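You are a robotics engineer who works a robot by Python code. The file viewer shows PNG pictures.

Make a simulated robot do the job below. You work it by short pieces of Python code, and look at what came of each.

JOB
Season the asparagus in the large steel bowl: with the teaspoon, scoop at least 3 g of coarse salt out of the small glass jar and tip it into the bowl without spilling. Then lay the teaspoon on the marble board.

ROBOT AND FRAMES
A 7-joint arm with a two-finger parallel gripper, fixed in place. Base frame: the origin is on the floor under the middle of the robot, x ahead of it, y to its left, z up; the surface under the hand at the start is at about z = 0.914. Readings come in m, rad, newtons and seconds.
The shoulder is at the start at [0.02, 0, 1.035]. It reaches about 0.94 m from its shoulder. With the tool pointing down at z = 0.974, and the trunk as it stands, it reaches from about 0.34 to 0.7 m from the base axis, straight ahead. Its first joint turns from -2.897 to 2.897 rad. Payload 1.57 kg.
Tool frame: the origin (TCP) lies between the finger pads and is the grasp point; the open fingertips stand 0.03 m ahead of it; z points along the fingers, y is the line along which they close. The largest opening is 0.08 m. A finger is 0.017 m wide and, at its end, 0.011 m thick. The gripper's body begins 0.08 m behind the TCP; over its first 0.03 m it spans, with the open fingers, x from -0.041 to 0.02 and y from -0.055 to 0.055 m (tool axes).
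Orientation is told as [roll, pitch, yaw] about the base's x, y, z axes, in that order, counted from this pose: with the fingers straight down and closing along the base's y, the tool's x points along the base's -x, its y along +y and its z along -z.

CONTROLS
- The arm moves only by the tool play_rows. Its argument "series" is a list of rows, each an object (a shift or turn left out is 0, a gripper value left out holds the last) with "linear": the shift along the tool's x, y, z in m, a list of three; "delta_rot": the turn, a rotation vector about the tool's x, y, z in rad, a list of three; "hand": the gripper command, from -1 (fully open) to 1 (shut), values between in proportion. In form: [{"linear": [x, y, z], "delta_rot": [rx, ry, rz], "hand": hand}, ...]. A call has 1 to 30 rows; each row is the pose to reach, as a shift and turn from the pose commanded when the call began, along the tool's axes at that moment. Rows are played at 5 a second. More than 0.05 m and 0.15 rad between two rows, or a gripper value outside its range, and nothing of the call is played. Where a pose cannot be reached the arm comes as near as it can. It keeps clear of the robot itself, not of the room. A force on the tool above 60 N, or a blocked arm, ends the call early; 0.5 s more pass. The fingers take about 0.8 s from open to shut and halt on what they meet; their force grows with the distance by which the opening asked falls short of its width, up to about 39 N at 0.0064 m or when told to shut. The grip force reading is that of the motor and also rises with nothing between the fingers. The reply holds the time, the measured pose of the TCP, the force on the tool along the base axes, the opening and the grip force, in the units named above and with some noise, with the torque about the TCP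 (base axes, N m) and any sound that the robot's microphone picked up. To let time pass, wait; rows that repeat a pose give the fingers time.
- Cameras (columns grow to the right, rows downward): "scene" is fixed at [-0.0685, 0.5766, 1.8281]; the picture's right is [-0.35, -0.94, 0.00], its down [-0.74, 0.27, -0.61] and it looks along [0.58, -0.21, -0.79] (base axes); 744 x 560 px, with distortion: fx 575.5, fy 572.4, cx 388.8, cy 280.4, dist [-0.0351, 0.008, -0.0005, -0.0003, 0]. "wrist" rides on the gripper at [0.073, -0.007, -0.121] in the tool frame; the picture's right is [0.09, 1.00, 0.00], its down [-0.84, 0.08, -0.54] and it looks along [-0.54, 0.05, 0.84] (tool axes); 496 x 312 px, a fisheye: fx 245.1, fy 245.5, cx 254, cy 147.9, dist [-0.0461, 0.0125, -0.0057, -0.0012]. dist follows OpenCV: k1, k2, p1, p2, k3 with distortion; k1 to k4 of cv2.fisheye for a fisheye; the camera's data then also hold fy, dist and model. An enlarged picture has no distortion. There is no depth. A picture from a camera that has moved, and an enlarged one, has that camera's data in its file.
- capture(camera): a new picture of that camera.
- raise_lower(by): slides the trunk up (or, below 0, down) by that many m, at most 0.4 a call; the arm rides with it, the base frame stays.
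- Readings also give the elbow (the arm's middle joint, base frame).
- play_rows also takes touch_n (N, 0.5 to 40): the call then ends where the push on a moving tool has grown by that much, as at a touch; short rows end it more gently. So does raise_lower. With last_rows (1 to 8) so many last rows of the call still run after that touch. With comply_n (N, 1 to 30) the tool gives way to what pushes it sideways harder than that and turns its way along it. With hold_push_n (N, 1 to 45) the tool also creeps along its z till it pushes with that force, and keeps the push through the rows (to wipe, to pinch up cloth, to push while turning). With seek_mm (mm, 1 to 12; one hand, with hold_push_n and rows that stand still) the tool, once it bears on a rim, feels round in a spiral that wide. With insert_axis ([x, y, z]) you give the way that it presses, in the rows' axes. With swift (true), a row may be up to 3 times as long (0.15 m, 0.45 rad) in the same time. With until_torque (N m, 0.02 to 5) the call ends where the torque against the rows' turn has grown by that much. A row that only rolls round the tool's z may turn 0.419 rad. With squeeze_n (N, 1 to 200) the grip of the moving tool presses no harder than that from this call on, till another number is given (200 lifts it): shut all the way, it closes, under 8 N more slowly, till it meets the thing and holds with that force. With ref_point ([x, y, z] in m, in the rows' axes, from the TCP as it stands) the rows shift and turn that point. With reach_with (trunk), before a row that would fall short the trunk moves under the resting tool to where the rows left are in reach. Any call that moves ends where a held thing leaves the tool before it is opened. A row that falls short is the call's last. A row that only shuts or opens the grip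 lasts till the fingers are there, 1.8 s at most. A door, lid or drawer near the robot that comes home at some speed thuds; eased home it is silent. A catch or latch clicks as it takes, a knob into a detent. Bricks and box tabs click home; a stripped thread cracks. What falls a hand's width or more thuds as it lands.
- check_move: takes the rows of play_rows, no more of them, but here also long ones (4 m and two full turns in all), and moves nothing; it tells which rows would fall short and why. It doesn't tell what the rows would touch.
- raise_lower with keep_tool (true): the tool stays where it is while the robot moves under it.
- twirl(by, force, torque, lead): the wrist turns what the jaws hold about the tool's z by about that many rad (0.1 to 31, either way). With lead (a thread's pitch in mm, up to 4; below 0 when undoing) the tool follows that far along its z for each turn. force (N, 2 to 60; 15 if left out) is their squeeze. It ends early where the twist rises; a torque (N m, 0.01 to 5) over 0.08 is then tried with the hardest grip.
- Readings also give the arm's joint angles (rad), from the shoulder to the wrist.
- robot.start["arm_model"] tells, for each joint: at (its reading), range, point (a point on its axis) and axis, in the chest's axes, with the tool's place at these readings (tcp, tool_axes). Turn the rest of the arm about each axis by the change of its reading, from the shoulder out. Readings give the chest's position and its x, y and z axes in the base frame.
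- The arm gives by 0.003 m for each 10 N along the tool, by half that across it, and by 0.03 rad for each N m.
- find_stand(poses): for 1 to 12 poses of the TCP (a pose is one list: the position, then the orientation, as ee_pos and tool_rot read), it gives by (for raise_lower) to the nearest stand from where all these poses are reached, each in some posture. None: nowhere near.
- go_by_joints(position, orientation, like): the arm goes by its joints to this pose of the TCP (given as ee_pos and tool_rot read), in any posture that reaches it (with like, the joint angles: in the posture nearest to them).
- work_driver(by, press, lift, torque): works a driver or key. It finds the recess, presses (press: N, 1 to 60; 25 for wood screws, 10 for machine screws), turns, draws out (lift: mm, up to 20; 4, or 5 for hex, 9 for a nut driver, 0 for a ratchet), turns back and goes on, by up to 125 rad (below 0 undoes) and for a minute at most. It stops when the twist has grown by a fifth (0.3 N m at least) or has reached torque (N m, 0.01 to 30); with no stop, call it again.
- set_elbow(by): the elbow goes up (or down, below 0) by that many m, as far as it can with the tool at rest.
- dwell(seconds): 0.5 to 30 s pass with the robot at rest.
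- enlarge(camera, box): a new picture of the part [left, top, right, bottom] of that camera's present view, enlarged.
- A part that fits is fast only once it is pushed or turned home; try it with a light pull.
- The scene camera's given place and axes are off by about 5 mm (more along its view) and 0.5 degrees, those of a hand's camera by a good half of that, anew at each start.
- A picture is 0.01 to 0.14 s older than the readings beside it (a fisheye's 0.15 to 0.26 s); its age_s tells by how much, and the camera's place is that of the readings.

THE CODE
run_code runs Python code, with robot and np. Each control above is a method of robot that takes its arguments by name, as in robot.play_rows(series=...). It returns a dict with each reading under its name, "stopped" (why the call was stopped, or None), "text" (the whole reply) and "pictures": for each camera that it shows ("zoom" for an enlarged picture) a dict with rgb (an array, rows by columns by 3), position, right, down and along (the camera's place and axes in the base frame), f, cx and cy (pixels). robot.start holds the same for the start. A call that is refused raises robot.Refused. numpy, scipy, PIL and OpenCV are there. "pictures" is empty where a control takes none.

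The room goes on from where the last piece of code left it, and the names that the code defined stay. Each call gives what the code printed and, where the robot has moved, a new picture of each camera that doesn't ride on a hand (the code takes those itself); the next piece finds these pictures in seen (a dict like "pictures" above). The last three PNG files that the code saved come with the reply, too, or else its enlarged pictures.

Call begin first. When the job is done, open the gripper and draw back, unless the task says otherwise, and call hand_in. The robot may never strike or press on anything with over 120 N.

Request:
begin()

```text
The code runs in /workdir/runs/start0.
time: 0.0
ee_pos: [0.477, -0.1049, 1.1583]
tool_rot: [0.0, -0.001, 0.0]
wrist_force: [-0.2, 0.7, -0.2]
moment: [-0.01, -0.02, 0.02]
width: 0.0802
grasp_force: 0.0
joint angles: [0.188, 0.225, -0.044, 1.433, 0.01, 1.485, -0.234]
elbow: [0.1339, -0.0245, 1.3808]
trunk travel left (down, up): [-0.05, 0.065]
chest position: [-0.0008, 0.0001, 1.0359]
chest axes: [[1.0, 0.0004, 0.0], [-0.0004, 1.0, 0.0], [0.0, 0.0, 1.0]]
at 0 s; pictures: scene
```

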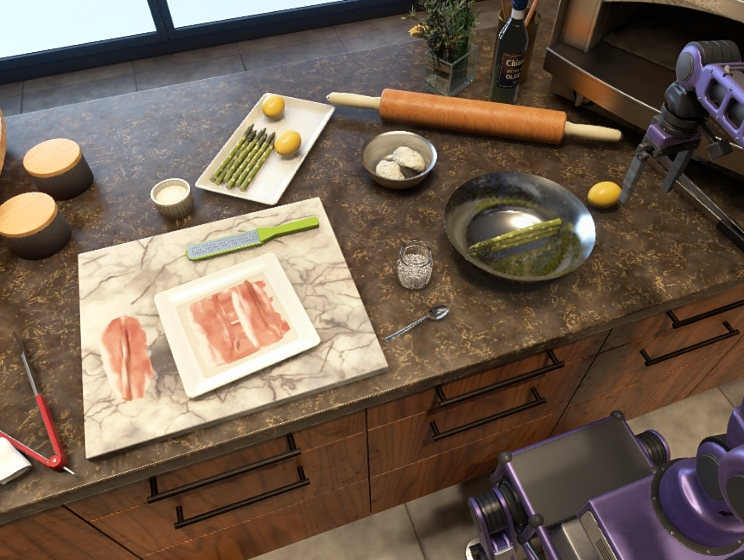

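```python
from PIL import Image
import cv2
print({k:v for k,v in robot.start.items() if k not in('pictures','text')})
p=robot.start['pictures']['scene']
print({k:v for k,v in p.items() if k!='rgb'})
r=robot.enlarge(camera='scene',box=[360,220,480,350])
z=r['pictures']['zoom'];print({k:v for k,v in z.items() if k!='rgb'}, z['rgb'].shape)
Image.fromarray(z['rgb']).save('z1.png')
r=robot.enlarge(camera='scene',box=[420,150,620,300])
Image.fromarray(r['pictures']['zoom']['rgb']).save('z2.png')
r=robot.capture(camera='wrist')
w=r['pictures']['wrist'];print({k:v for k,v in w.items() if k!='rgb'})
Image.fromarray(w['rgb']).save('w.png')
```

```text
{'stopped': None, 'time': 0.0, 'ee_pos': [0.477, -0.1049, 1.1583], 'tool_rot': [0.0, -0.001, 0.0], 'wrist_force': [-0.2, 0.7, -0.2], 'moment': [-0.01, -0.02, 0.02], 'width': 0.0802, 'grasp_force': 0.0, 'joint angles': [0.188, 0.225, -0.044, 1.433, 0.01, 1.485, -0.234], 'elbow': [0.1339, -0.0245, 1.3808], 'trunk travel left (down, up)': [-0.05, 0.065], 'chest position': [-0.0008, 0.0001, 1.0359], 'chest axes': [[1.0, 0.0004, 0.0], [-0.0004, 1.0, 0.0], [0.0, 0.0, 1.0]], 'arm_model': {'at': [0.18937, 0.22462, -0.04416, 1.43222, 0.00995, 1.48493, -0.2337], 'range': [[-2.86234, 2.86234], [-1.46608, 2.05949], [-2.56563, 2.56563], [0.03491, 2.56563], [-2.86234, 2.86234], [-2.00713, 2.00713], [-3.00197, 3.00197]], 'point': [[0.02, 0.0, -0.15], [0.02, 0.0, 0.0], [0.0436, -0.0045, 0.1053], [0.1329, -0.0233, 0.3429], [0.2446, -0.0494, 0.3692], [0.4753, -0.1042, 0.3488], [0.4753, -0.1042, 0.2788]], 'axis': [[0.0, 0.0, -1.0], [0.1882, 0.9821, 0.0], [0.2188, -0.0419, 0.9749], [0.2303, 0.9731, -0.0098], [0.9693, -0.2303, -0.0858], [0.2311, 0.9729, 0.0], [-0.0001, 0.0, -1.0]], 'slides': [False, False, False, False, False, False, False], 'tcp': [0.4752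, -0.1042, 0.1238], 'tool_axes': [[-1.0, -0.0005, 0.0001], [-0.0005, 1.0, 0.0], [-0.0001, 0.0, -1.0]]}}
{'position': array([-0.0685,  0.5766,  1.8281]), 'right': array([-0.3452, -0.9385,  0.    ]), 'down': array([-0.7404,  0.2723, -0.6145]), 'along': array([ 0.5767, -0.2121, -0.7889]), 'f': 575.5, 'cx': 388.8, 'cy': 280.4, 'fy': 572.4, 'dist': array([-0.0351,  0.008 , -0.0005, -0.0003,  0.    ]), 'model': 'radial', 'age_s': 0.032}
{'position': array([-0.0685,  0.5766,  1.8281]), 'right': array([-0.3452, -0.9385,  0.    ]), 'down': array([-0.7404,  0.2723, -0.6145]), 'along': array([ 0.5767, -0.2121, -0.7889]), 'f': 2482.5, 'cx': 237.1, 'cy': 262.1, 'age_s': 0.032} (564, 744, 3)
{'position': array([ 0.4019, -0.1114,  1.2801]), 'right': array([-9.300e-02,  9.957e-01, -3.000e-04]), 'down': array([0.8369, 0.0783, 0.5419]), 'along': array([ 0.5395,  0.0502, -0.8405]), 'f': 245.1, 'cx': 254.0, 'cy': 147.9, 'fy': 245.5, 'dist': array([-0.0461,  0.0125, -0.0057, -0.0012]), 'model': 'fisheye', 'age_s': 0.19}
at 0 s; pictures: z1.png, z2.png, w.png
```

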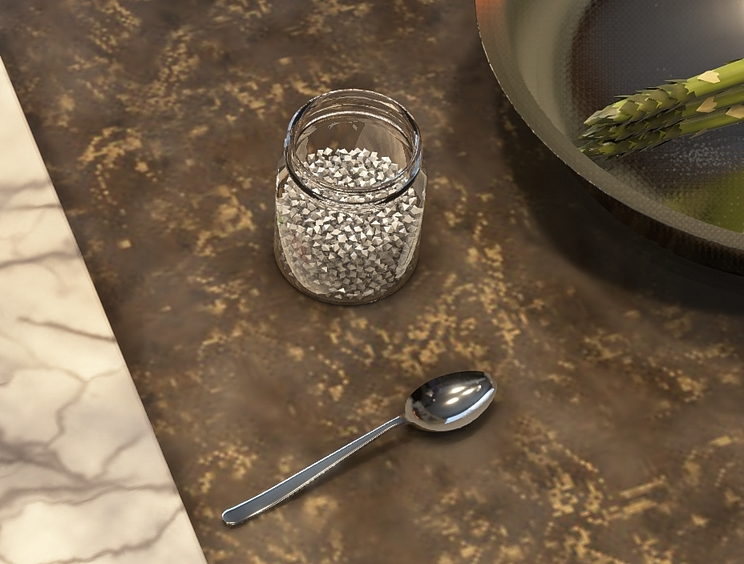

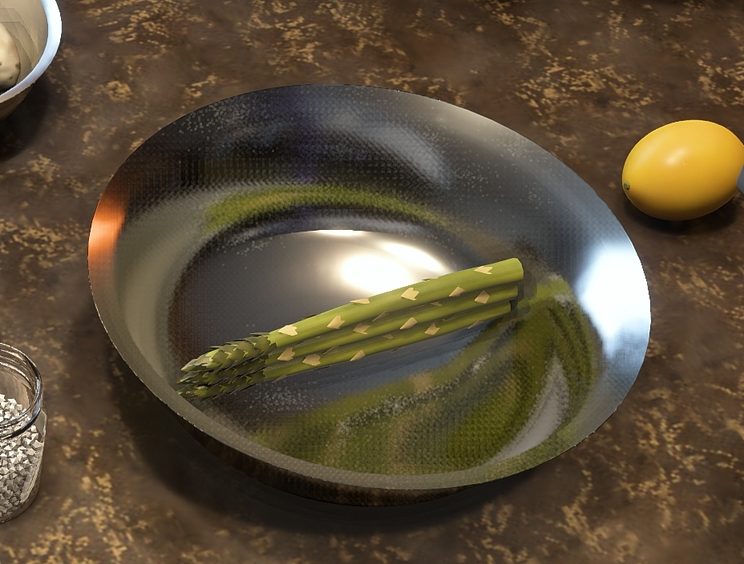

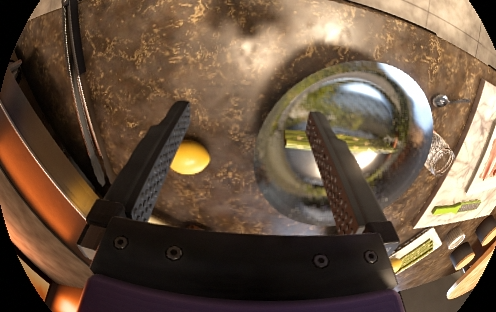

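```python
from scipy.spatial.transform import Rotation as Rot
np.set_printoptions(precision=4,suppress=True,linewidth=150)
def ray(p,u,v):
    fx=p['f'];fy=p.get('fy',fx)
    K=np.array([[fx,0,p['cx']],[0,fy,p['cy']],[0,0,1.]])
    pt=np.array([[[u,v]]],float)
    if p.get('model')=='fisheye': x,y=cv2.fisheye.undistortPoints(pt,K,np.array(p['dist'],float))[0,0]
    elif 'dist' in p: x,y=cv2.undistortPoints(pt,K,np.array(p['dist'],float))[0,0]
    else: x,y=(u-p['cx'])/fx,(v-p['cy'])/fy
    d=x*np.array(p['right'])+y*np.array(p['down'])+np.array(p['along'])
    return np.array(p['position']),d/np.linalg.norm(d)
def onz(p,u,v,z):
    o,d=ray(p,u,v);return o+d*(z-o[2])/d[2]
def proj(p,P):
    P=np.atleast_2d(P).astype(float)-np.array(p['position'])
    c=np.stack([P@np.array(p['right']),P@np.array(p['down']),P@np.array(p['along'])],1)
    fx=p['f'];fy=p.get('fy',fx)
    K=np.array([[fx,0,p['cx']],[0,fy,p['cy']],[0,0,1.]])
    if p.get('model')=='fisheye': return cv2.fisheye.projectPoints(c[None],np.zeros(3),np.zeros(3),K,np.array(p['dist'],float))[0][0]
    return cv2.projectPoints(c,np.zeros(3),np.zeros(3),K,np.array(p.get('dist',np.zeros(5)),float))[0][:,0]
def tri(obs):
    A=np.zeros((3,3));b=np.zeros(3)
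    rs=[ray(p,u,v) for p,u,v in obs]
    for o,d in rs:
        M=np.eye(3)-np.outer(d,d);A+=M;b+=M@o
    X=np.linalg.solve(A,b)
    return X,[float(np.linalg.norm(np.cross(X-o,d))) for o,d in rs]
R0=np.array([[-1,0,0],[0,1,0],[0,0,-1.]])
def Rof(rpy): return Rot.from_euler('xyz',rpy).as_matrix()@R0
def rpyof(R): return Rot.from_matrix(R@R0.T).as_euler('xyz')
z1=z
S0=robot.start['pictures']['scene']
print('handle end',onz(z1,226,519,0.919),'neck',onz(z1,404,418,0.921),'tip',onz(z1,495,383,0.923))
print('jar bottom front',onz(z1,348,304,0.914))
for h in (0.97,0.98,0.99,1.0): print(h,[onz(z1,u,v,h) for u,v in[(284,150),(423,148),(353,89),(353,208)]])
for u,v in [(78,254),(319,198),(388,368),(86,458)]: print('board',onz(S0,u,v,0.93))
for u,v in [(444,219),(595,236),(510,172),(535,281)]: print('bowl',onz(S0,u,v,0.98))
```

```text
handle end [0.4664 0.3849 0.919 ] neck [0.4873 0.2937 0.921 ] tip [0.4895 0.249  0.923 ]
jar bottom front [0.5591 0.2913 0.914 ]
0.97 [array([0.612 , 0.3036, 0.97  ]), array([0.5913, 0.2439, 0.97  ]), array([0.6357, 0.2604, 0.97  ]), array([0.5696, 0.2869, 0.97  ])]
0.98 [array([0.6041, 0.3068, 0.98  ]), array([0.5836, 0.2478, 0.98  ]), array([0.6275, 0.2641, 0.98  ]), array([0.5622, 0.2902, 0.98  ])]
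0.99 [array([0.5961, 0.31  , 0.99  ]), array([0.5759, 0.2517, 0.99  ]), array([0.6192, 0.2678, 0.99  ]), array([0.5548, 0.2936, 0.99  ])]
1.0 [array([0.5882, 0.3132, 1.    ]), array([0.5682, 0.2556, 1.    ]), array([0.611 , 0.2715, 1.    ]), array([0.5473, 0.297 , 1.    ])]
board [0.8755 0.9154 0.93  ]
board [0.8616 0.4004 0.93  ]
board [0.4032 0.4046 0.93  ]
board [0.4142 0.918  0.93  ]
bowl [0.6624 0.1878 0.98  ]
bowl [ 0.5153 -0.0771  0.98  ]
bowl [ 0.7444 -0.0063  0.98  ]
bowl [0.4557 0.0924 0.98  ]
at 0 s; pictures: none, as the robot has not moved
```

```python
class St: pass
C=St(); C.p=np.array(robot.start['ee_pos']); C.R=Rof([0,0,0]); C.last=robot.start
def sync(r):
    C.p=np.array(r['ee_pos']);C.R=Rof(r['tool_rot'])
def brief(r):
    print('t',r['time'],'pos',r['ee_pos'],'rot',r['tool_rot'],'F',r['wrist_force'],'M',r['moment'],'w',r['width'],'gf',r['grasp_force'],'stop',r['stopped'])
def rows_of(poses,hand=None):
    rows=[]
    for P,R in poses:
        d={'linear':[float(x) for x in C.R.T@(P-C.p)],'delta_rot':[float(x) for x in Rot.from_matrix(C.R.T@R).as_rotvec()]}
        if hand is not None: d['hand']=float(hand)
        rows.append(d)
    return rows
def play(poses,hand=None,quiet=False,**kw):
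    r=None
    for i in range(0,len(poses),30):
        ch=poses[i:i+30]
        r=robot.play_rows(series=rows_of(ch,hand),**kw);C.last=r
        if r['stopped']:
            sync(r);print(r['text']);return r
        C.p,C.R=np.array(ch[-1][0]),ch[-1][1]
    if not quiet:
        brief(r)
        print('  err',np.array(r['ee_pos'])-C.p,Rot.from_matrix(Rof(r['tool_rot'])@C.R.T).as_rotvec())
    return r
def interp(p0,R0_,p1,R1,step=0.03,astep=0.1,smooth=False):
    rv=Rot.from_matrix(R0_.T@R1).as_rotvec()
    k=1.5 if smooth else 1
    n=max(1,int(np.ceil(k*max(np.linalg.norm(p1-p0)/step,np.linalg.norm(rv)/astep))))
    out=[]
    for i in range(1,n+1):
        s=i/n
        if smooth: s=s*s*(3-2*s)
        out.append((p0+s*(p1-p0),R0_@Rot.from_rotvec(s*rv).as_matrix()))
    return out
def move(p=None,R=None,step=0.03,astep=0.1,hand=None,smooth=True,**kw):
    p=C.p if p is None else np.array(p,float);R=C.R if R is None else R
    return play(interp(C.p,C.R,p,R,step,astep,smooth),hand,**kw)
PICS={}
def cap(name,cam='wrist',scale=2):
    w=robot.capture(camera=cam)['pictures'][cam];PICS[name]=w
    im=Image.fromarray(w['rgb']);im=im.resize((im.width*scale,im.height*scale),Image.LANCZOS);im.save(name+'.png');return w
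def zoom(name,cam,box):
    w=robot.enlarge(camera=cam,box=[int(round(b)) for b in box])['pictures']['zoom'];PICS[name]=w
    Image.fromarray(w['rgb']).save(name+'.png');return w
r=move([0.50,0.30,1.13],Rof([0,0,0]))
print(r['joint angles'])
cap('a1')
```

```text
t 4.7 pos [0.4986, 0.3008, 1.1301] rot [0.0, -0.001, 0.001] F [0.0, -0.1, 0.0] M [-0.03, 0.0, 0.03] w 0.0802 gf 0.2 stop None
  err [-0.0014  0.0008  0.0001] [ 0.    -0.001  0.001]
[-0.45, 0.539, 0.194, 1.059, -0.099, 1.552, 0.618]
at 5 s; pictures: scene, a1.png
```

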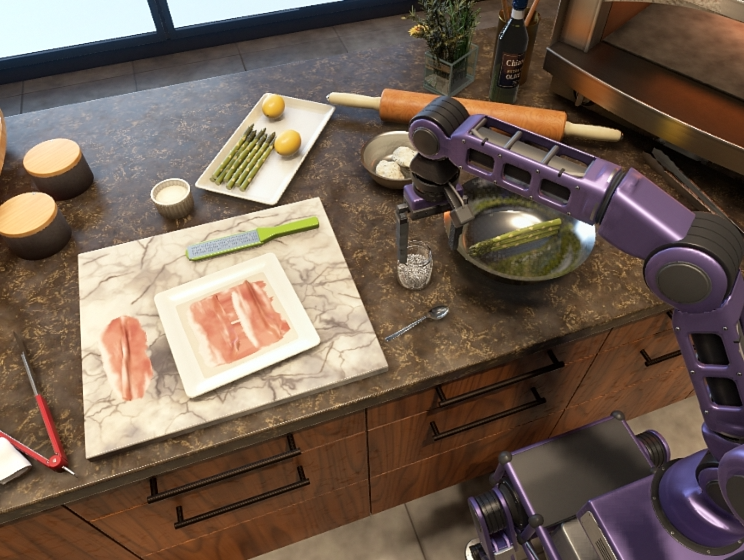

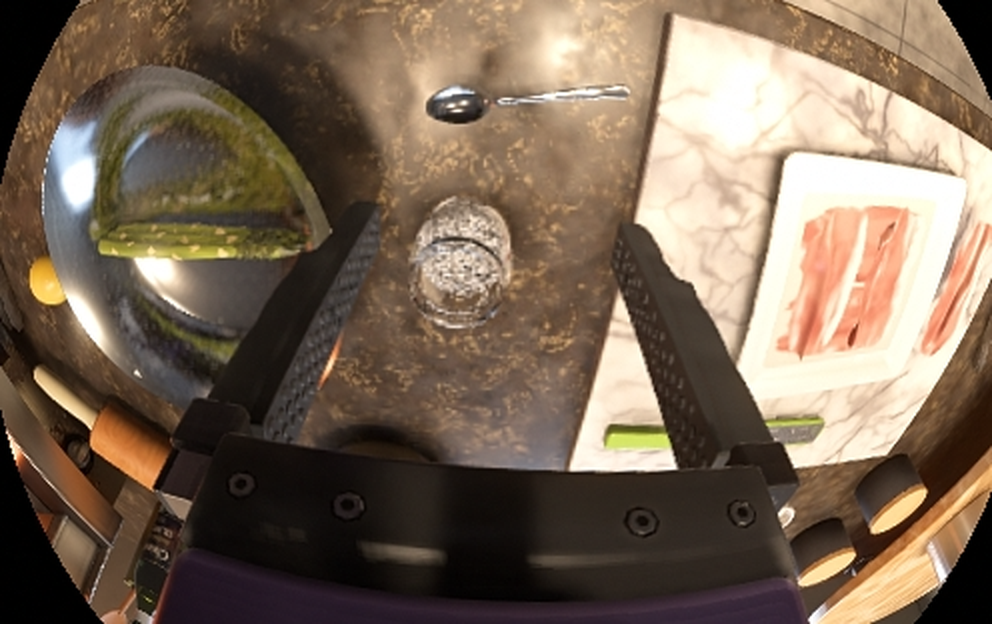

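```python
def zoomat(name,cam,P,half,pic=None):
    w=pic or robot.capture(camera=cam)['pictures'][cam]
    u,v=proj(w,P)[0];H,W=w['rgb'].shape[:2];hh=half*H/W
    u=np.clip(u,half,W-half);v=np.clip(v,hh,H-hh)
    return zoom(name,cam,[u-half,v-hh,u+half,v+hh])
r=move([0.53,0.28,1.07],Rof([0,0,0]))
zoomat('b1','wrist',[0.585,0.28,0.96],70)
zoomat('b2','wrist',[0.48,0.315,0.92],90)
cap('b0')
```

```text
t 6.0 pos [0.5265, 0.2801, 1.0687] rot [0.0, -0.001, 0.0] F [0.4, -0.6, -0.4] M [0.01, 0.0, -0.01] w 0.0802 gf 0.1 stop None
  err [-0.0035  0.0001 -0.0013] [ 0.    -0.001  0.   ]
at 6 s; pictures: scene, b1.png, b2.png, b0.png
```

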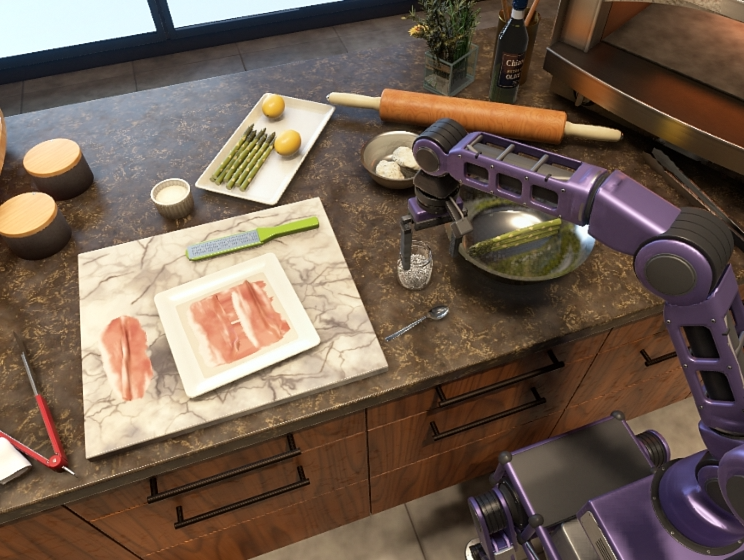

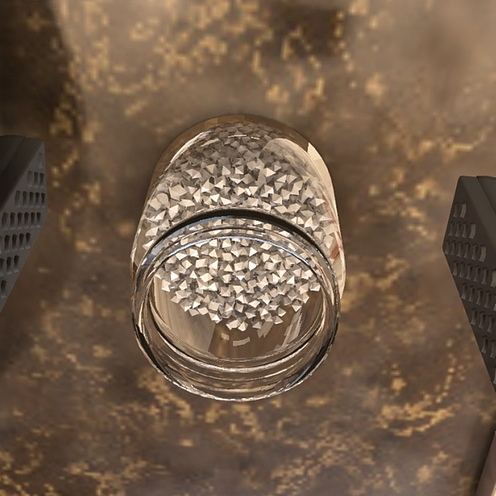

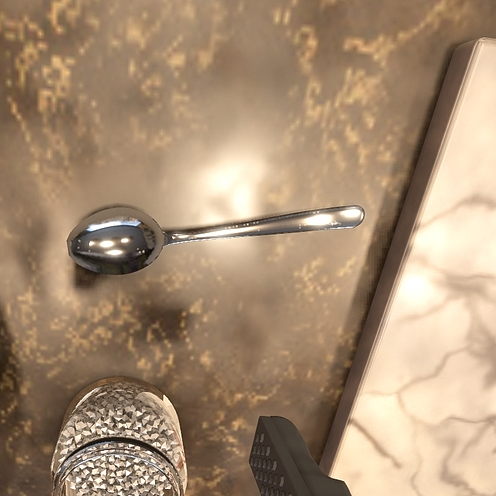

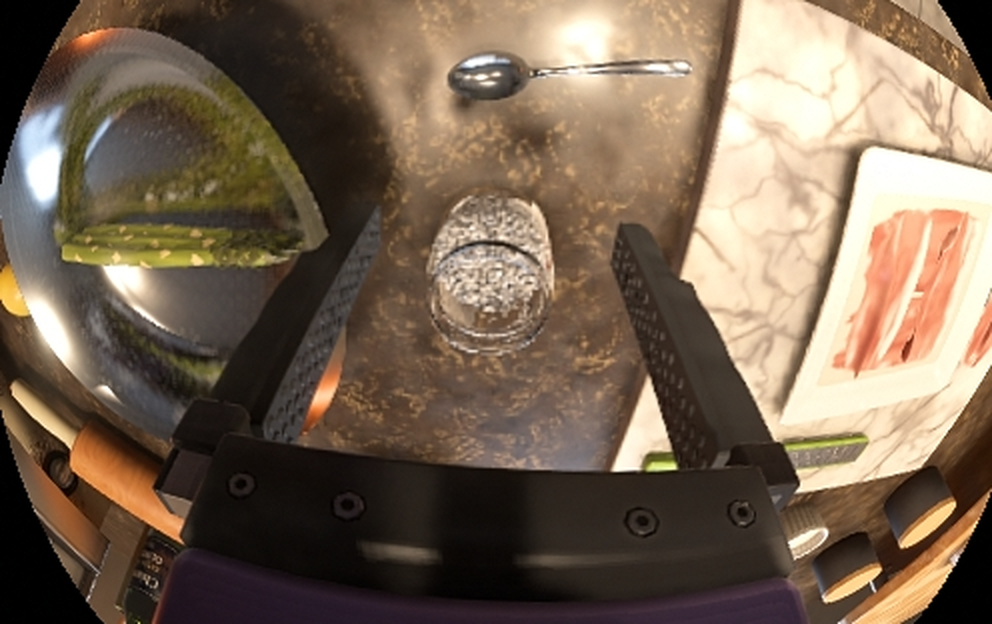

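```python
def settle(t=0.6):
    r=robot.dwell(seconds=t);C.last=r;brief(r);return r
settle()
move([0.63,0.28,1.08],Rof([0,0.2,0]));settle()
zoomat('c1','wrist',[0.585,0.28,0.98],60)
move([0.45,0.30,1.06],Rof([0,-0.3,0]))
move([0.41,0.30,0.98],Rof([0,-0.65,0]));settle()
zoomat('c2','wrist',[0.585,0.28,0.96],55)
zoomat('c3','wrist',[0.48,0.315,0.92],90)
```

```text
t 6.6 pos [0.5272, 0.2795, 1.0701] rot [0.0, -0.001, 0.0] F [-0.6, 0.1, -0.5] M [0.02, -0.01, -0.01] w 0.0802 gf 0.0 stop None
t 8.0 pos [0.5919, 0.2806, 1.0757] rot [0.0, 0.126, -0.001] F [-0.9, 0.8, -0.2] M [0.02, -0.01, 0.01] w 0.0802 gf 0.0 stop None
  err [-0.0381  0.0006 -0.0043] [-0.    -0.074 -0.001]
t 8.6 pos [0.5916, 0.2806, 1.076] rot [0.0, 0.126, -0.001] F [-0.2, -0.4, -0.3] M [0.0, 0.02, 0.01] w 0.0802 gf 0.1 stop None
t 11.0 pos [0.4131, 0.3006, 1.0422] rot [0.004, -0.375, 0.0] F [-0.2, -0.4, 0.6] M [-0.01, 0.03, 0.0] w 0.0802 gf 0.1 stop None
  err [-0.0369  0.0006 -0.0178] [ 0.0038 -0.075   0.0013]
t 12.6 pos [0.3791, 0.2996, 0.9599] rot [0.002, -0.72, 0.002] F [0.8, 0.4, 0.7] M [0.03, 0.03, 0.0] w 0.0802 gf 0.1 stop None
  err [-0.0309 -0.0004 -0.0201] [ 0.0016 -0.07    0.0033]
t 13.2 pos [0.3792, 0.2996, 0.9601] rot [0.002, -0.72, 0.001] F [-0.6, 1.1, -0.1] M [0.03, -0.01, 0.02] w 0.0802 gf 0.0 stop None
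at 13 s; pictures: scene, c1.png, c2.png, c3.png
```

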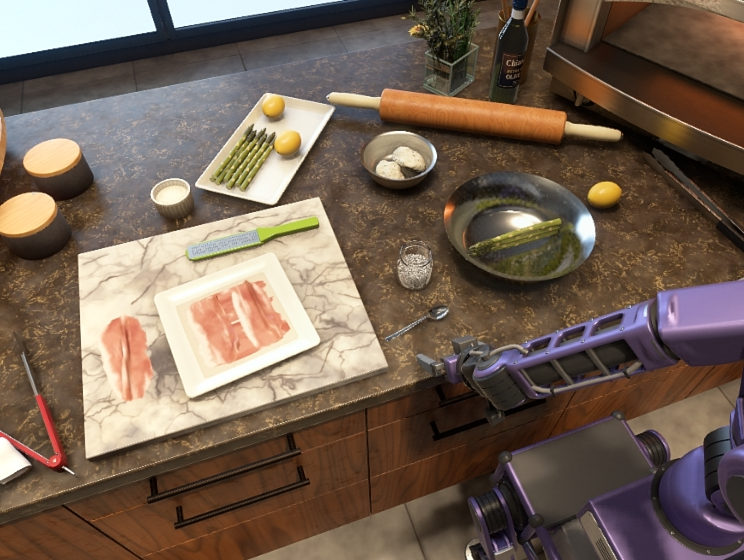

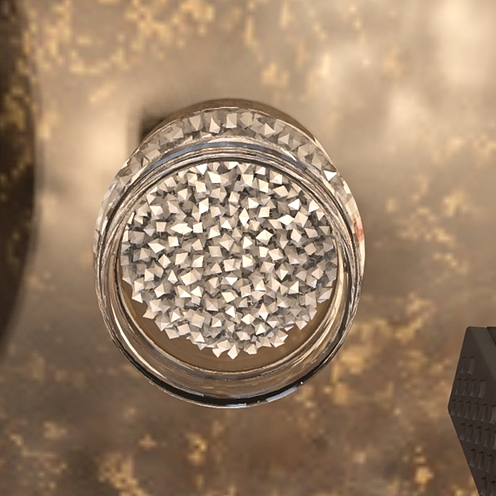

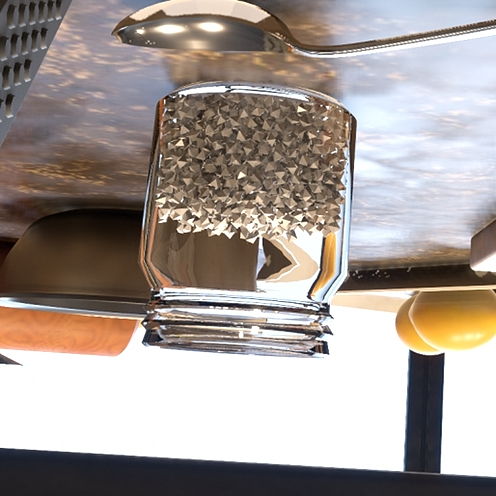

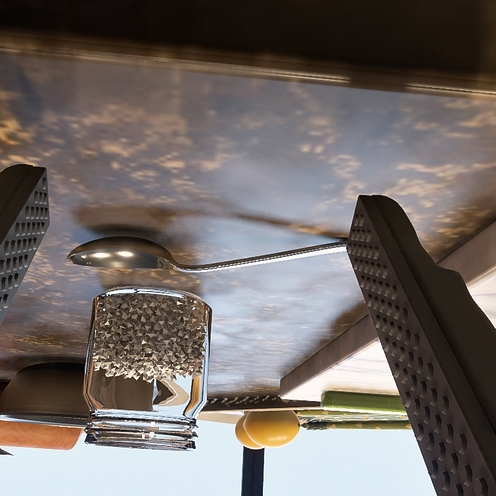

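```python
sync(C.last)
print(C.last['text'])
r=robot.check_move(series=rows_of([(np.array([0.42,0.30,1.05]),Rof([0,-0.4,0]))]))
print(r)
r=robot.check_move(series=rows_of([(np.array([0.65,0.30,1.08]),Rof([0,0.2,0]))]))
print(r)
for n in ['b1','c1','c2','c3']: print(n,{k:v for k,v in PICS[n].items() if k!='rgb'})
```

```text
time: 13.2
ee_pos: [0.3792, 0.2996, 0.9601]
tool_rot: [0.002, -0.72, 0.001]
wrist_force: [-0.6, 1.1, -0.1]
mean force: [-0.18, -0.2, -0.19]
moment: [0.03, -0.01, 0.02]
width: 0.0802
grasp_force: 0.0
joint angles: [-0.934, 0.227, 0.024, 2.229, -1.25, 0.607, 2.0]
elbow: [0.0895, 0.0902, 1.3795]
trunk travel left (down, up): [-0.05, 0.065]
chest position: [-0.0008, 0.0001, 1.0359]
chest axes: [[1.0, 0.0, 0.0], [0.0, 1.0, 0.0], [0.0, 0.0, 1.0]]
{'stopped': None, 'text': 'every row is in reach', 'every row is in reach': '', 'pictures': {}}
{'stopped': None, 'text': 'would fall short: row 1 (row 1: the arm is stretched; short by 0.048 m and 0.157 rad; no clear posture reaches the last pose from here; with reach_with the robot looks for a place from which the rows are in reach)', 'would fall short': 'row 1 (row 1: the arm is stretched; short by 0.048 m and 0.157 rad; no clear posture reaches the last pose from here; with reach_with the robot looks for a place from which the rows are in reach)', 'pictures': {}}
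b1 {'position': array([0.4544, 0.2735, 1.1915]), 'right': array([-0.0924,  0.9957, -0.0014]), 'down': array([0.8366, 0.0784, 0.5422]), 'along': array([ 0.54  ,  0.0489, -0.8402]), 'f': 821.6, 'cx': 266.9, 'cy': 301.8, 'age_s': 0.189}
c1 {'position': array([0.5339, 0.2729, 1.2042]), 'right': array([-0.0929,  0.9956,  0.0098]), 'down': array([0.8981, 0.0795, 0.4325]), 'along': array([ 0.4298,  0.0489, -0.9016]), 'f': 934.9, 'cx': 247.8, 'cy': 469.7, 'age_s': 0.211}
c2 {'position': array([0.2446, 0.2921, 1.0037]), 'right': array([-0.0718,  0.9957, -0.0583]), 'down': array([0.2724, 0.0759, 0.9592]), 'along': array([ 0.9595,  0.053 , -0.2767]), 'f': 1036.4, 'cx': 359.8, 'cy': 86.0, 'age_s': 0.197}
c3 {'position': array([0.2446, 0.2921, 1.0037]), 'right': array([-0.0718,  0.9957, -0.0583]), 'down': array([0.2724, 0.0759, 0.9592]), 'along': array([ 0.9595,  0.053 , -0.2767]), 'f': 616.8, 'cx': 214.0, 'cy': 289.2, 'age_s': 0.197}
at 13 s; pictures: scene
```

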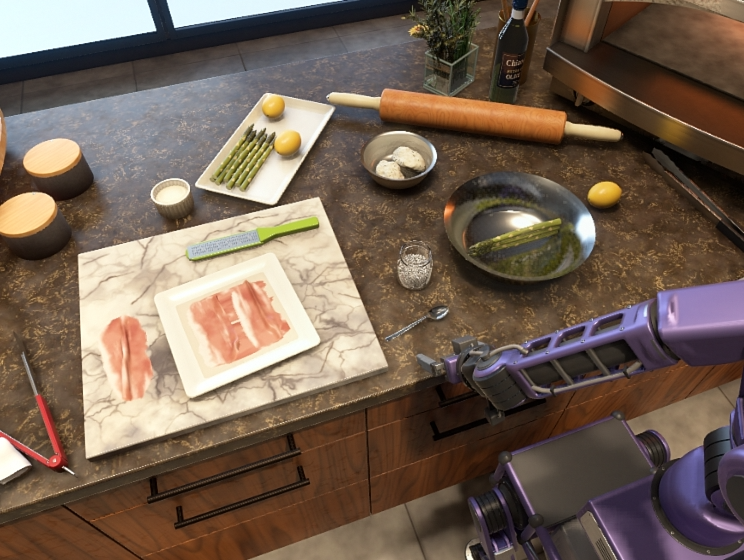

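```python
class Short(Exception): pass
def play(poses,hand=None,quiet=False,check=True,**kw):
    r=None
    for i in range(0,len(poses),30):
        ch=poses[i:i+30]
        rows=rows_of(ch,hand)
        if check:
            c=robot.check_move(series=rows)
            if 'every row is in reach' not in c['text']:
                raise Short(c['text'])
        r=robot.play_rows(series=rows,**kw);C.last=r
        if r['stopped']:
            sync(r);print(r['text']);return r
        C.p,C.R=np.array(ch[-1][0]),ch[-1][1]
        e=np.array(r['ee_pos'])-C.p;er=Rot.from_matrix(Rof(r['tool_rot'])@C.R.T).as_rotvec()
        if np.linalg.norm(e)>0.005 or np.linalg.norm(er)>0.03:
            print(r['text']);sync(r);raise Short('off %s %s'%(e,er))
    if not quiet:
        brief(r)
        print('  err',e,er)
    return r
move([0.385,0.33,0.965]);settle()
w=cap('d0')
zoomat('d1','wrist',[0.478,0.315,0.92],80,w)
zoomat('d2','wrist',[0.585,0.28,0.96],42,w)
```

```text
t 14.0 pos [0.3842, 0.3289, 0.9651] rot [0.001, -0.717, 0.002] F [-0.5, 0.2, -0.8] M [-0.01, 0.0, 0.01] w 0.0802 gf 0.0 stop None
  err [-0.0008 -0.0011  0.0001] [-0.0008  0.003   0.0003]
t 14.6 pos [0.3841, 0.329, 0.9656] rot [0.003, -0.719, 0.001] F [-0.6, 0.2, 0.1] M [0.01, 0.01, 0.01] w 0.0802 gf 0.0 stop None
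at 15 s; pictures: scene, d0.png, d1.png, d2.png
```

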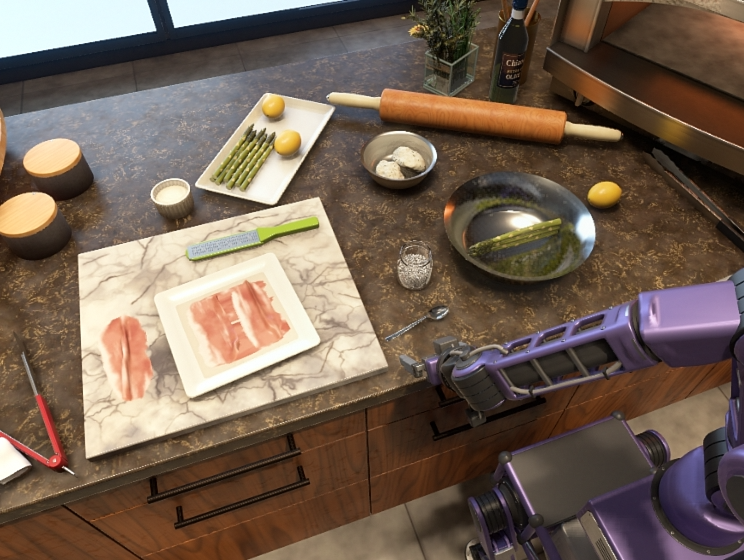

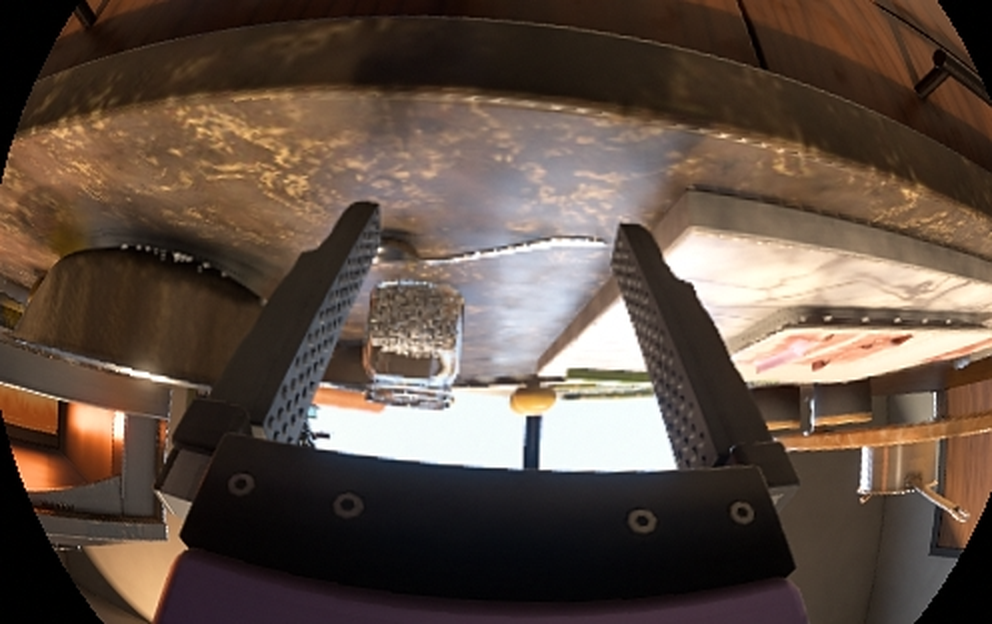

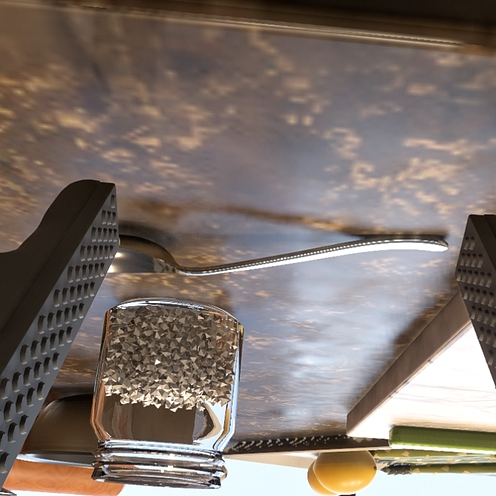

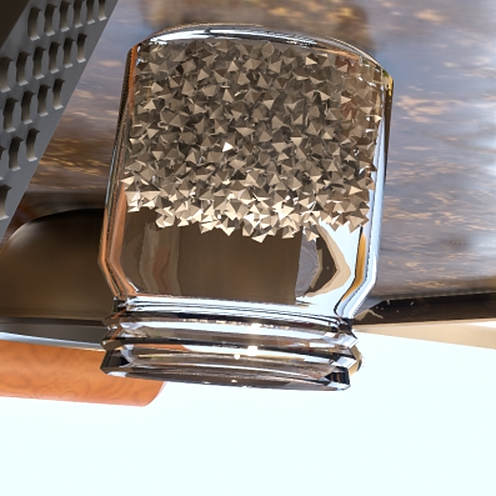

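```python
P=PICS
print('rim c',tri([(P['b1'],236.5,305),(P['c1'],229,273),(P['c2'],236,348),(P['d2'],226,379)]))
print('rim c w scene',tri([(z1,353,148.5),(P['c2'],236,348),(P['d2'],226,379)]))
print('tip',tri([(P['b2'],67,243),(P['c3'],68,257)]),tri([(P['b2'],67,243),(P['c3'],68,257),(z1,495,383)]))
print('neck',tri([(P['b2'],172,237),(P['c3'],180,267),(P['d1'],180,271)]))
print('end',tri([(P['b2'],365,214),(P['d1'],448,246)]),tri([(P['b2'],365,214),(P['d1'],448,246),(z1,223,519)]))
def onplane(p,u,v,P0,n):
    o,d=ray(p,u,v);return o+d*((P0-o)@n)/(d@n)
J=tri([(P['b1'],236.5,305),(P['c1'],229,273),(P['c2'],236,348),(P['d2'],226,379)])[0]
for nm,pts in [('c2',[(143,343),(329,353),(141,255),(349,265),(160,100),(357,118),(152,290),(328,303),(160,215),(338,228)]),('d2',[(104,370),(350,388),(100,260),(378,282),(133,50),(393,78),(128,205),(372,228)])]:
    n=J-P[nm]['position'];n[2]=0;n/=np.linalg.norm(n)
    for u,v in pts:
        X=onplane(P[nm],u,v,J,n);print(nm,u,v,X,np.linalg.norm((X-J)[:2]))
for u,v in [(97,272),(361,272),(229,140),(229,407),(117,268),(341,265),(229,160),(229,372)]:
    X=onz(P['c1'],u,v,J[2]);print(u,v,X,np.linalg.norm((X-J)[:2]))
```

```text
rim c (array([0.5843, 0.276 , 0.9943]), [0.0010983466935918903, 0.0010752881371923714, 0.0009122049967689455, 0.0006672576910331807])
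rim c w scene (array([0.5837, 0.2781, 0.994 ]), [0.004046823020163196, 0.0015200925023853382, 0.002646820848343534])
tip (array([0.4902, 0.2441, 0.9238]), [0.0003883614364383377, 0.0003883614364382827]) (array([0.4903, 0.2455, 0.9228]), [0.0019501159255752069, 0.0014386819593882442, 0.003246133161258587])
neck (array([0.4826, 0.2907, 0.9266]), [0.001156505444954187, 0.00033858761635379255, 0.0014675940378120465])
end (array([0.4661, 0.3803, 0.9158]), [0.0005632407606100886, 0.0005632407606099641]) (array([0.4681, 0.3824, 0.9143]), [0.002178737556173869, 0.002078949474427492, 0.0031207063228025416])
c2 143 343 [0.5829 0.2478 0.995 ] 0.028244537258913814
c2 329 353 [0.5857 0.3063 0.9945] 0.030329084550462976
c2 141 255 [0.5827 0.244  0.9679] 0.03200047264277509
c2 349 265 [0.5859 0.311  0.9663] 0.03501648427407207
c2 160 100 [0.5828 0.2444 0.9163] 0.03168188123317076
c2 357 118 [0.5859 0.3107 0.9166] 0.034694037022035204
c2 152 290 [0.583  0.2487 0.9786] 0.027307720913830883
c2 328 303 [0.5856 0.3049 0.9789] 0.02895966989645413
c2 160 215 [0.583  0.2486 0.9546] 0.027442894896551814
c2 338 228 [0.5857 0.3066 0.9545] 0.03063283270463566
d2 104 370 [0.5803 0.2473 0.994 ] 0.028979033987847336
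d2 350 388 [0.5882 0.3048 0.9942] 0.029080310841266416
d2 100 260 [0.5797 0.2429 0.9685] 0.033466401133393595
d2 378 282 [0.5888 0.3093 0.9681] 0.033652141360636045
d2 133 50 [0.5798 0.2435 0.9155] 0.03282833558031763
d2 393 78 [0.5887 0.3087 0.9152] 0.03296262023153277
d2 128 205 [0.5803 0.2475 0.9546] 0.028787120997188363
d2 372 228 [0.5885 0.3067 0.9548] 0.03097058299897954
97 272 [0.5877 0.2458 0.9943] 0.030419777602066773
361 272 [0.5823 0.3052 0.9943] 0.029261030104005863
229 140 [0.5568 0.2731 0.9943] 0.027631326379955697
229 407 [0.6177 0.2782 0.9943] 0.03347558596585154
117 268 [0.5864 0.2502 0.9943] 0.025852050994116967
341 265 [0.5811 0.3005 0.9943] 0.02466606769155245
229 160 [0.5608 0.2734 0.9943] 0.02355653350312339
229 372 [0.6088 0.2775 0.9943] 0.024561374883119675
at 15 s; pictures: none, as the robot has not moved
```

```python
def crop(name,box,k,out,flip=False,grid=20):
    im=Image.fromarray(PICS[name]['rgb']).crop(box);im=im.resize((im.width*k,im.height*k),Image.BICUBIC)
    from PIL import ImageDraw
    d=ImageDraw.Draw(im)
    for u in range((box[0]//grid+1)*grid,box[2],grid):
        d.line([((u-box[0]+.5)*k,0),((u-box[0]+.5)*k,8)],fill=(255,255,0));d.text(((u-box[0])*k+2,8),str(u),fill=(255,255,0))
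    for v in range((box[1]//grid+1)*grid,box[3],grid):
        d.line([(0,(v-box[1]+.5)*k),(8,(v-box[1]+.5)*k)],fill=(255,255,0));d.text((10,(v-box[1])*k-4),str(v),fill=(255,255,0))
    im.save(out)
crop('c2',(90,0,496,90),3,'k1.png')
crop('d1',(110,200,470,300),3,'k2.png')
crop('b2',(50,185,390,295),3,'k3.png')
```

```text
at 15 s; pictures: k1.png, k2.png, k3.png
```

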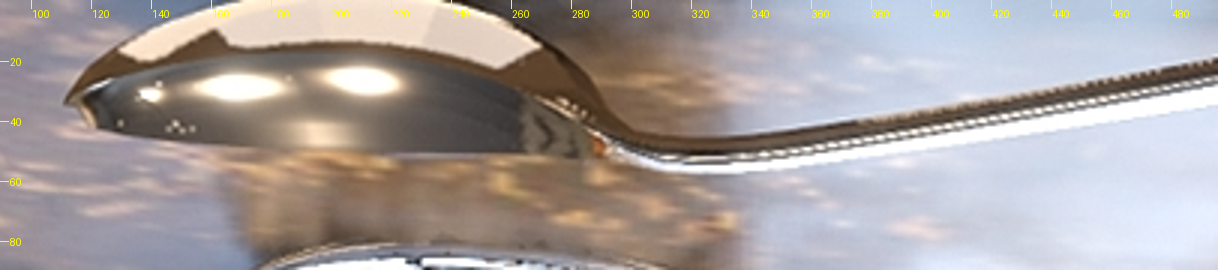

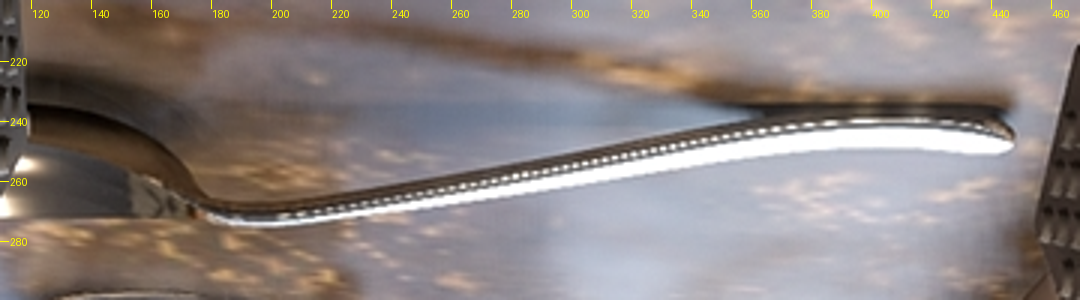

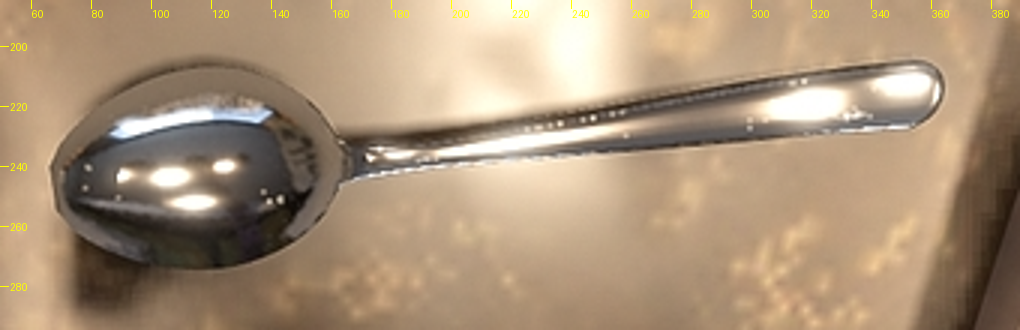

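```python
tip=onz(P['b2'],67,246,0.9235);end=onz(P['b2'],364,215,0.916)
h=(tip-end);h[2]=0;L=np.linalg.norm(h);h/=L;n=np.array([-h[1],h[0],0])
print(tip,end,L,h,np.degrees(np.arctan2(h[1],h[0])))
def prof(nm,pts,off=0):
    for u,v in pts:
        X=onplane(P[nm],u,v,tip+off*n,n);print(nm,u,v,'s %.4f z %.4f'%((tip-X)@h,X[2]))
prof('c2',[(116,38),(288,46),(310,54),(330,54),(400,43),(490,27)])
print('near rim');prof('c2',[(200,13)],-0.015)
print('far rim');prof('c2',[(200,51)],0.015)
prof('d1',[(176,269),(200,272),(240,267),(280,260),(320,253),(360,247),(400,245),(430,245),(447,246)])
for u,v1,v2,zz in [(115,206,274,.9235),(175,231,243,.926),(220,224,239,.924),(260,216,235,.921),(300,210,231,.917),(340,205,228,.916)]:
    a=onz(P['b2'],u,v1,zz);b=onz(P['b2'],u,v2,zz);print(u,'s %.4f'%((tip-(a+b)/2)@h),'w %.4f'%abs((a-b)@n),'off %.4f'%(((a+b)/2-tip)@n))
```

```text
[0.4915 0.2437 0.9235] [0.4665 0.3805 0.916 ] 0.13905448203314322 [ 0.1795 -0.9838  0.    ] -79.66004886211896
c2 116 38 s 0.0012 z 0.9250
c2 288 46 s 0.0444 z 0.9261
c2 310 54 s 0.0499 z 0.9281
c2 330 54 s 0.0548 z 0.9279
c2 400 43 s 0.0715 z 0.9248
c2 490 27 s 0.0927 z 0.9203
near rim
c2 200 13 s 0.0262 z 0.9236
far rim
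c2 200 51 s 0.0183 z 0.9231
d1 176 269 s 0.0447 z 0.9253
d1 200 272 s 0.0534 z 0.9263
d1 240 267 s 0.0675 z 0.9242
d1 280 260 s 0.0813 z 0.9214
d1 320 253 s 0.0951 z 0.9186
d1 360 247 s 0.1088 z 0.9162
d1 400 245 s 0.1224 z 0.9152
d1 430 245 s 0.1324 z 0.9151
d1 447 246 s 0.1381 z 0.9154
115 s 0.0226 w 0.0284 off -0.0001
175 s 0.0503 w 0.0050 off 0.0004
220 s 0.0711 w 0.0062 off 0.0001
260 s 0.0899 w 0.0079 off -0.0004
300 s 0.1093 w 0.0088 off -0.0004
340 s 0.1280 w 0.0096 off -0.0003
at 15 s; pictures: none, as the robot has not moved
```

```python
UP=np.array([0,0,1.])
def Rtool(psi,tilt):
    f=np.array([np.cos(psi),np.sin(psi),0])
    z=f*np.sin(tilt)-UP*np.cos(tilt);x=f*np.cos(tilt)+UP*np.sin(tilt)
    return np.stack([x,np.cross(z,x),z],1)
psi0=np.arctan2(h[1],h[0]);AL=np.radians(8)
Rg=Rtool(psi0,AL)
G=tip-0.101*h;G[2]=0.914
move([0.42,0.33,1.06],Rof([0,-0.4,0]))
move(G+np.array([0,0,0.14]),Rg,hand=-0.1)
r=settle();print(r['joint angles'],r['elbow'])
cap('e0')
zoomat('e1','wrist',[0.478,0.315,0.92],80)
```

```text
t 16.3 pos [0.4187, 0.3301, 1.0619] rot [-0.002, -0.401, -0.001] F [-0.4, 0.0, -0.3] M [-0.02, 0.03, -0.06] w 0.0802 gf 0.1 stop None
  err [-0.0013  0.0001  0.0019] [-0.0018 -0.001  -0.0018]
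t 22.2 pos [0.4737, 0.3433, 1.0558] rot [-0.005, 0.144, 1.749] F [-0.3, -1.1, -0.5] M [-0.01, 0.05, 0.0] w 0.044 gf 0.0 stop None
  err [0.0004 0.0003 0.0018] [-0.0034 -0.0057 -0.0016]
t 22.8 pos [0.4737, 0.3432, 1.0556] rot [-0.004, 0.145, 1.746] F [-0.1, -0.2, 0.5] M [0.02, 0.01, 0.01] w 0.044 gf 0.2 stop None
[-0.428, 0.637, 0.469, 1.173, -0.393, 1.48, -0.867] [0.2317, 0.1142, 1.3045]
at 23 s; pictures: scene, e0.png, e1.png
```

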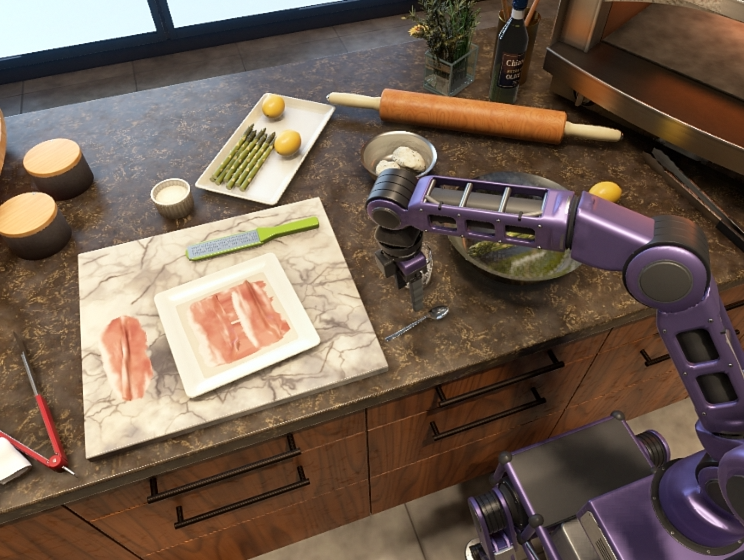

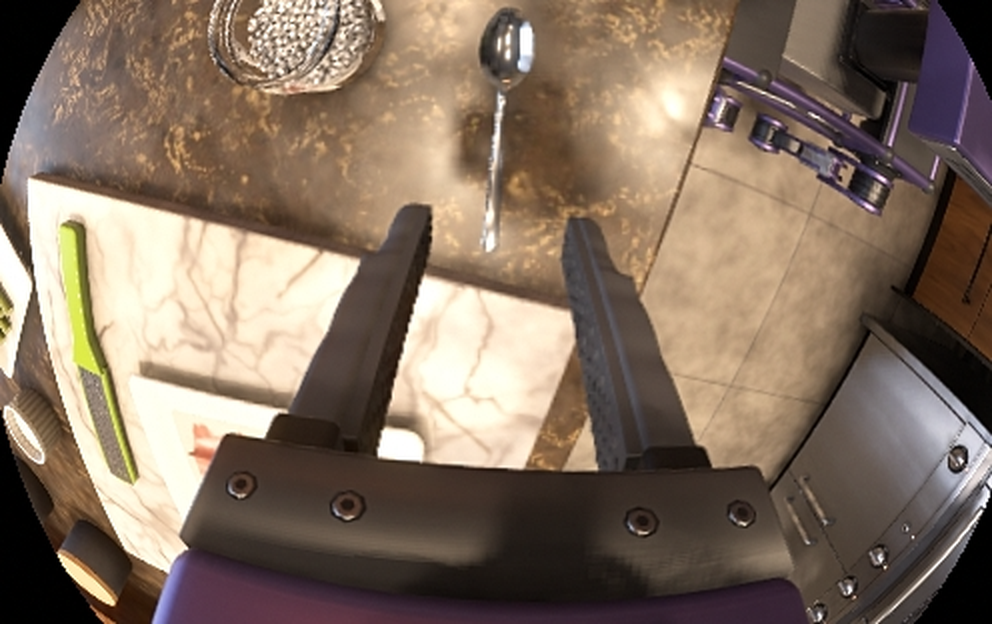

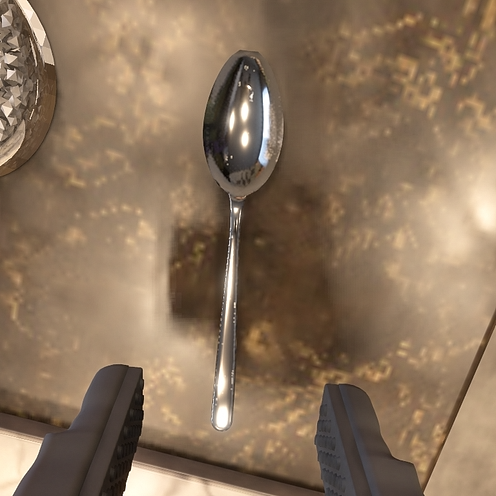

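```python
print(onz(P['e1'],249,51,0.9235),onz(P['e1'],221,431,0.9155),'vs',tip,end)
zoomat('e2','wrist',[0.585,0.2765,0.98],70)
def tcp_for(ft,R): return np.array(ft)-0.03*R[:,2]
move(tcp_for(G+[0,0,0.03],Rg),Rg,hand=0.4,step=0.025)
r=settle()
w=cap('f0')
zoomat('f1','wrist',G+0.02*h,70,w)
```

```text
[0.4964 0.2462 0.9235] [0.4705 0.3839 0.9155] vs [0.4915 0.2437 0.9235] [0.4665 0.3805 0.916 ]
t 24.3 pos [0.4727, 0.348, 0.974] rot [-0.004, 0.145, 1.746] F [-0.2, -0.2, 0.4] M [0.03, 0.04, -0.02] w 0.0243 gf 0.0 stop None
  err [0.0001 0.0009 0.0003] [-0.0046 -0.0048 -0.0047]
t 24.9 pos [0.4726, 0.3479, 0.9736] rot [-0.004, 0.145, 1.746] F [0.4, 0.2, 0.0] M [-0.01, 0.0, 0.0] w 0.0243 gf 0.0 stop None
at 25 s; pictures: scene, e2.png, f0.png, f1.png
```

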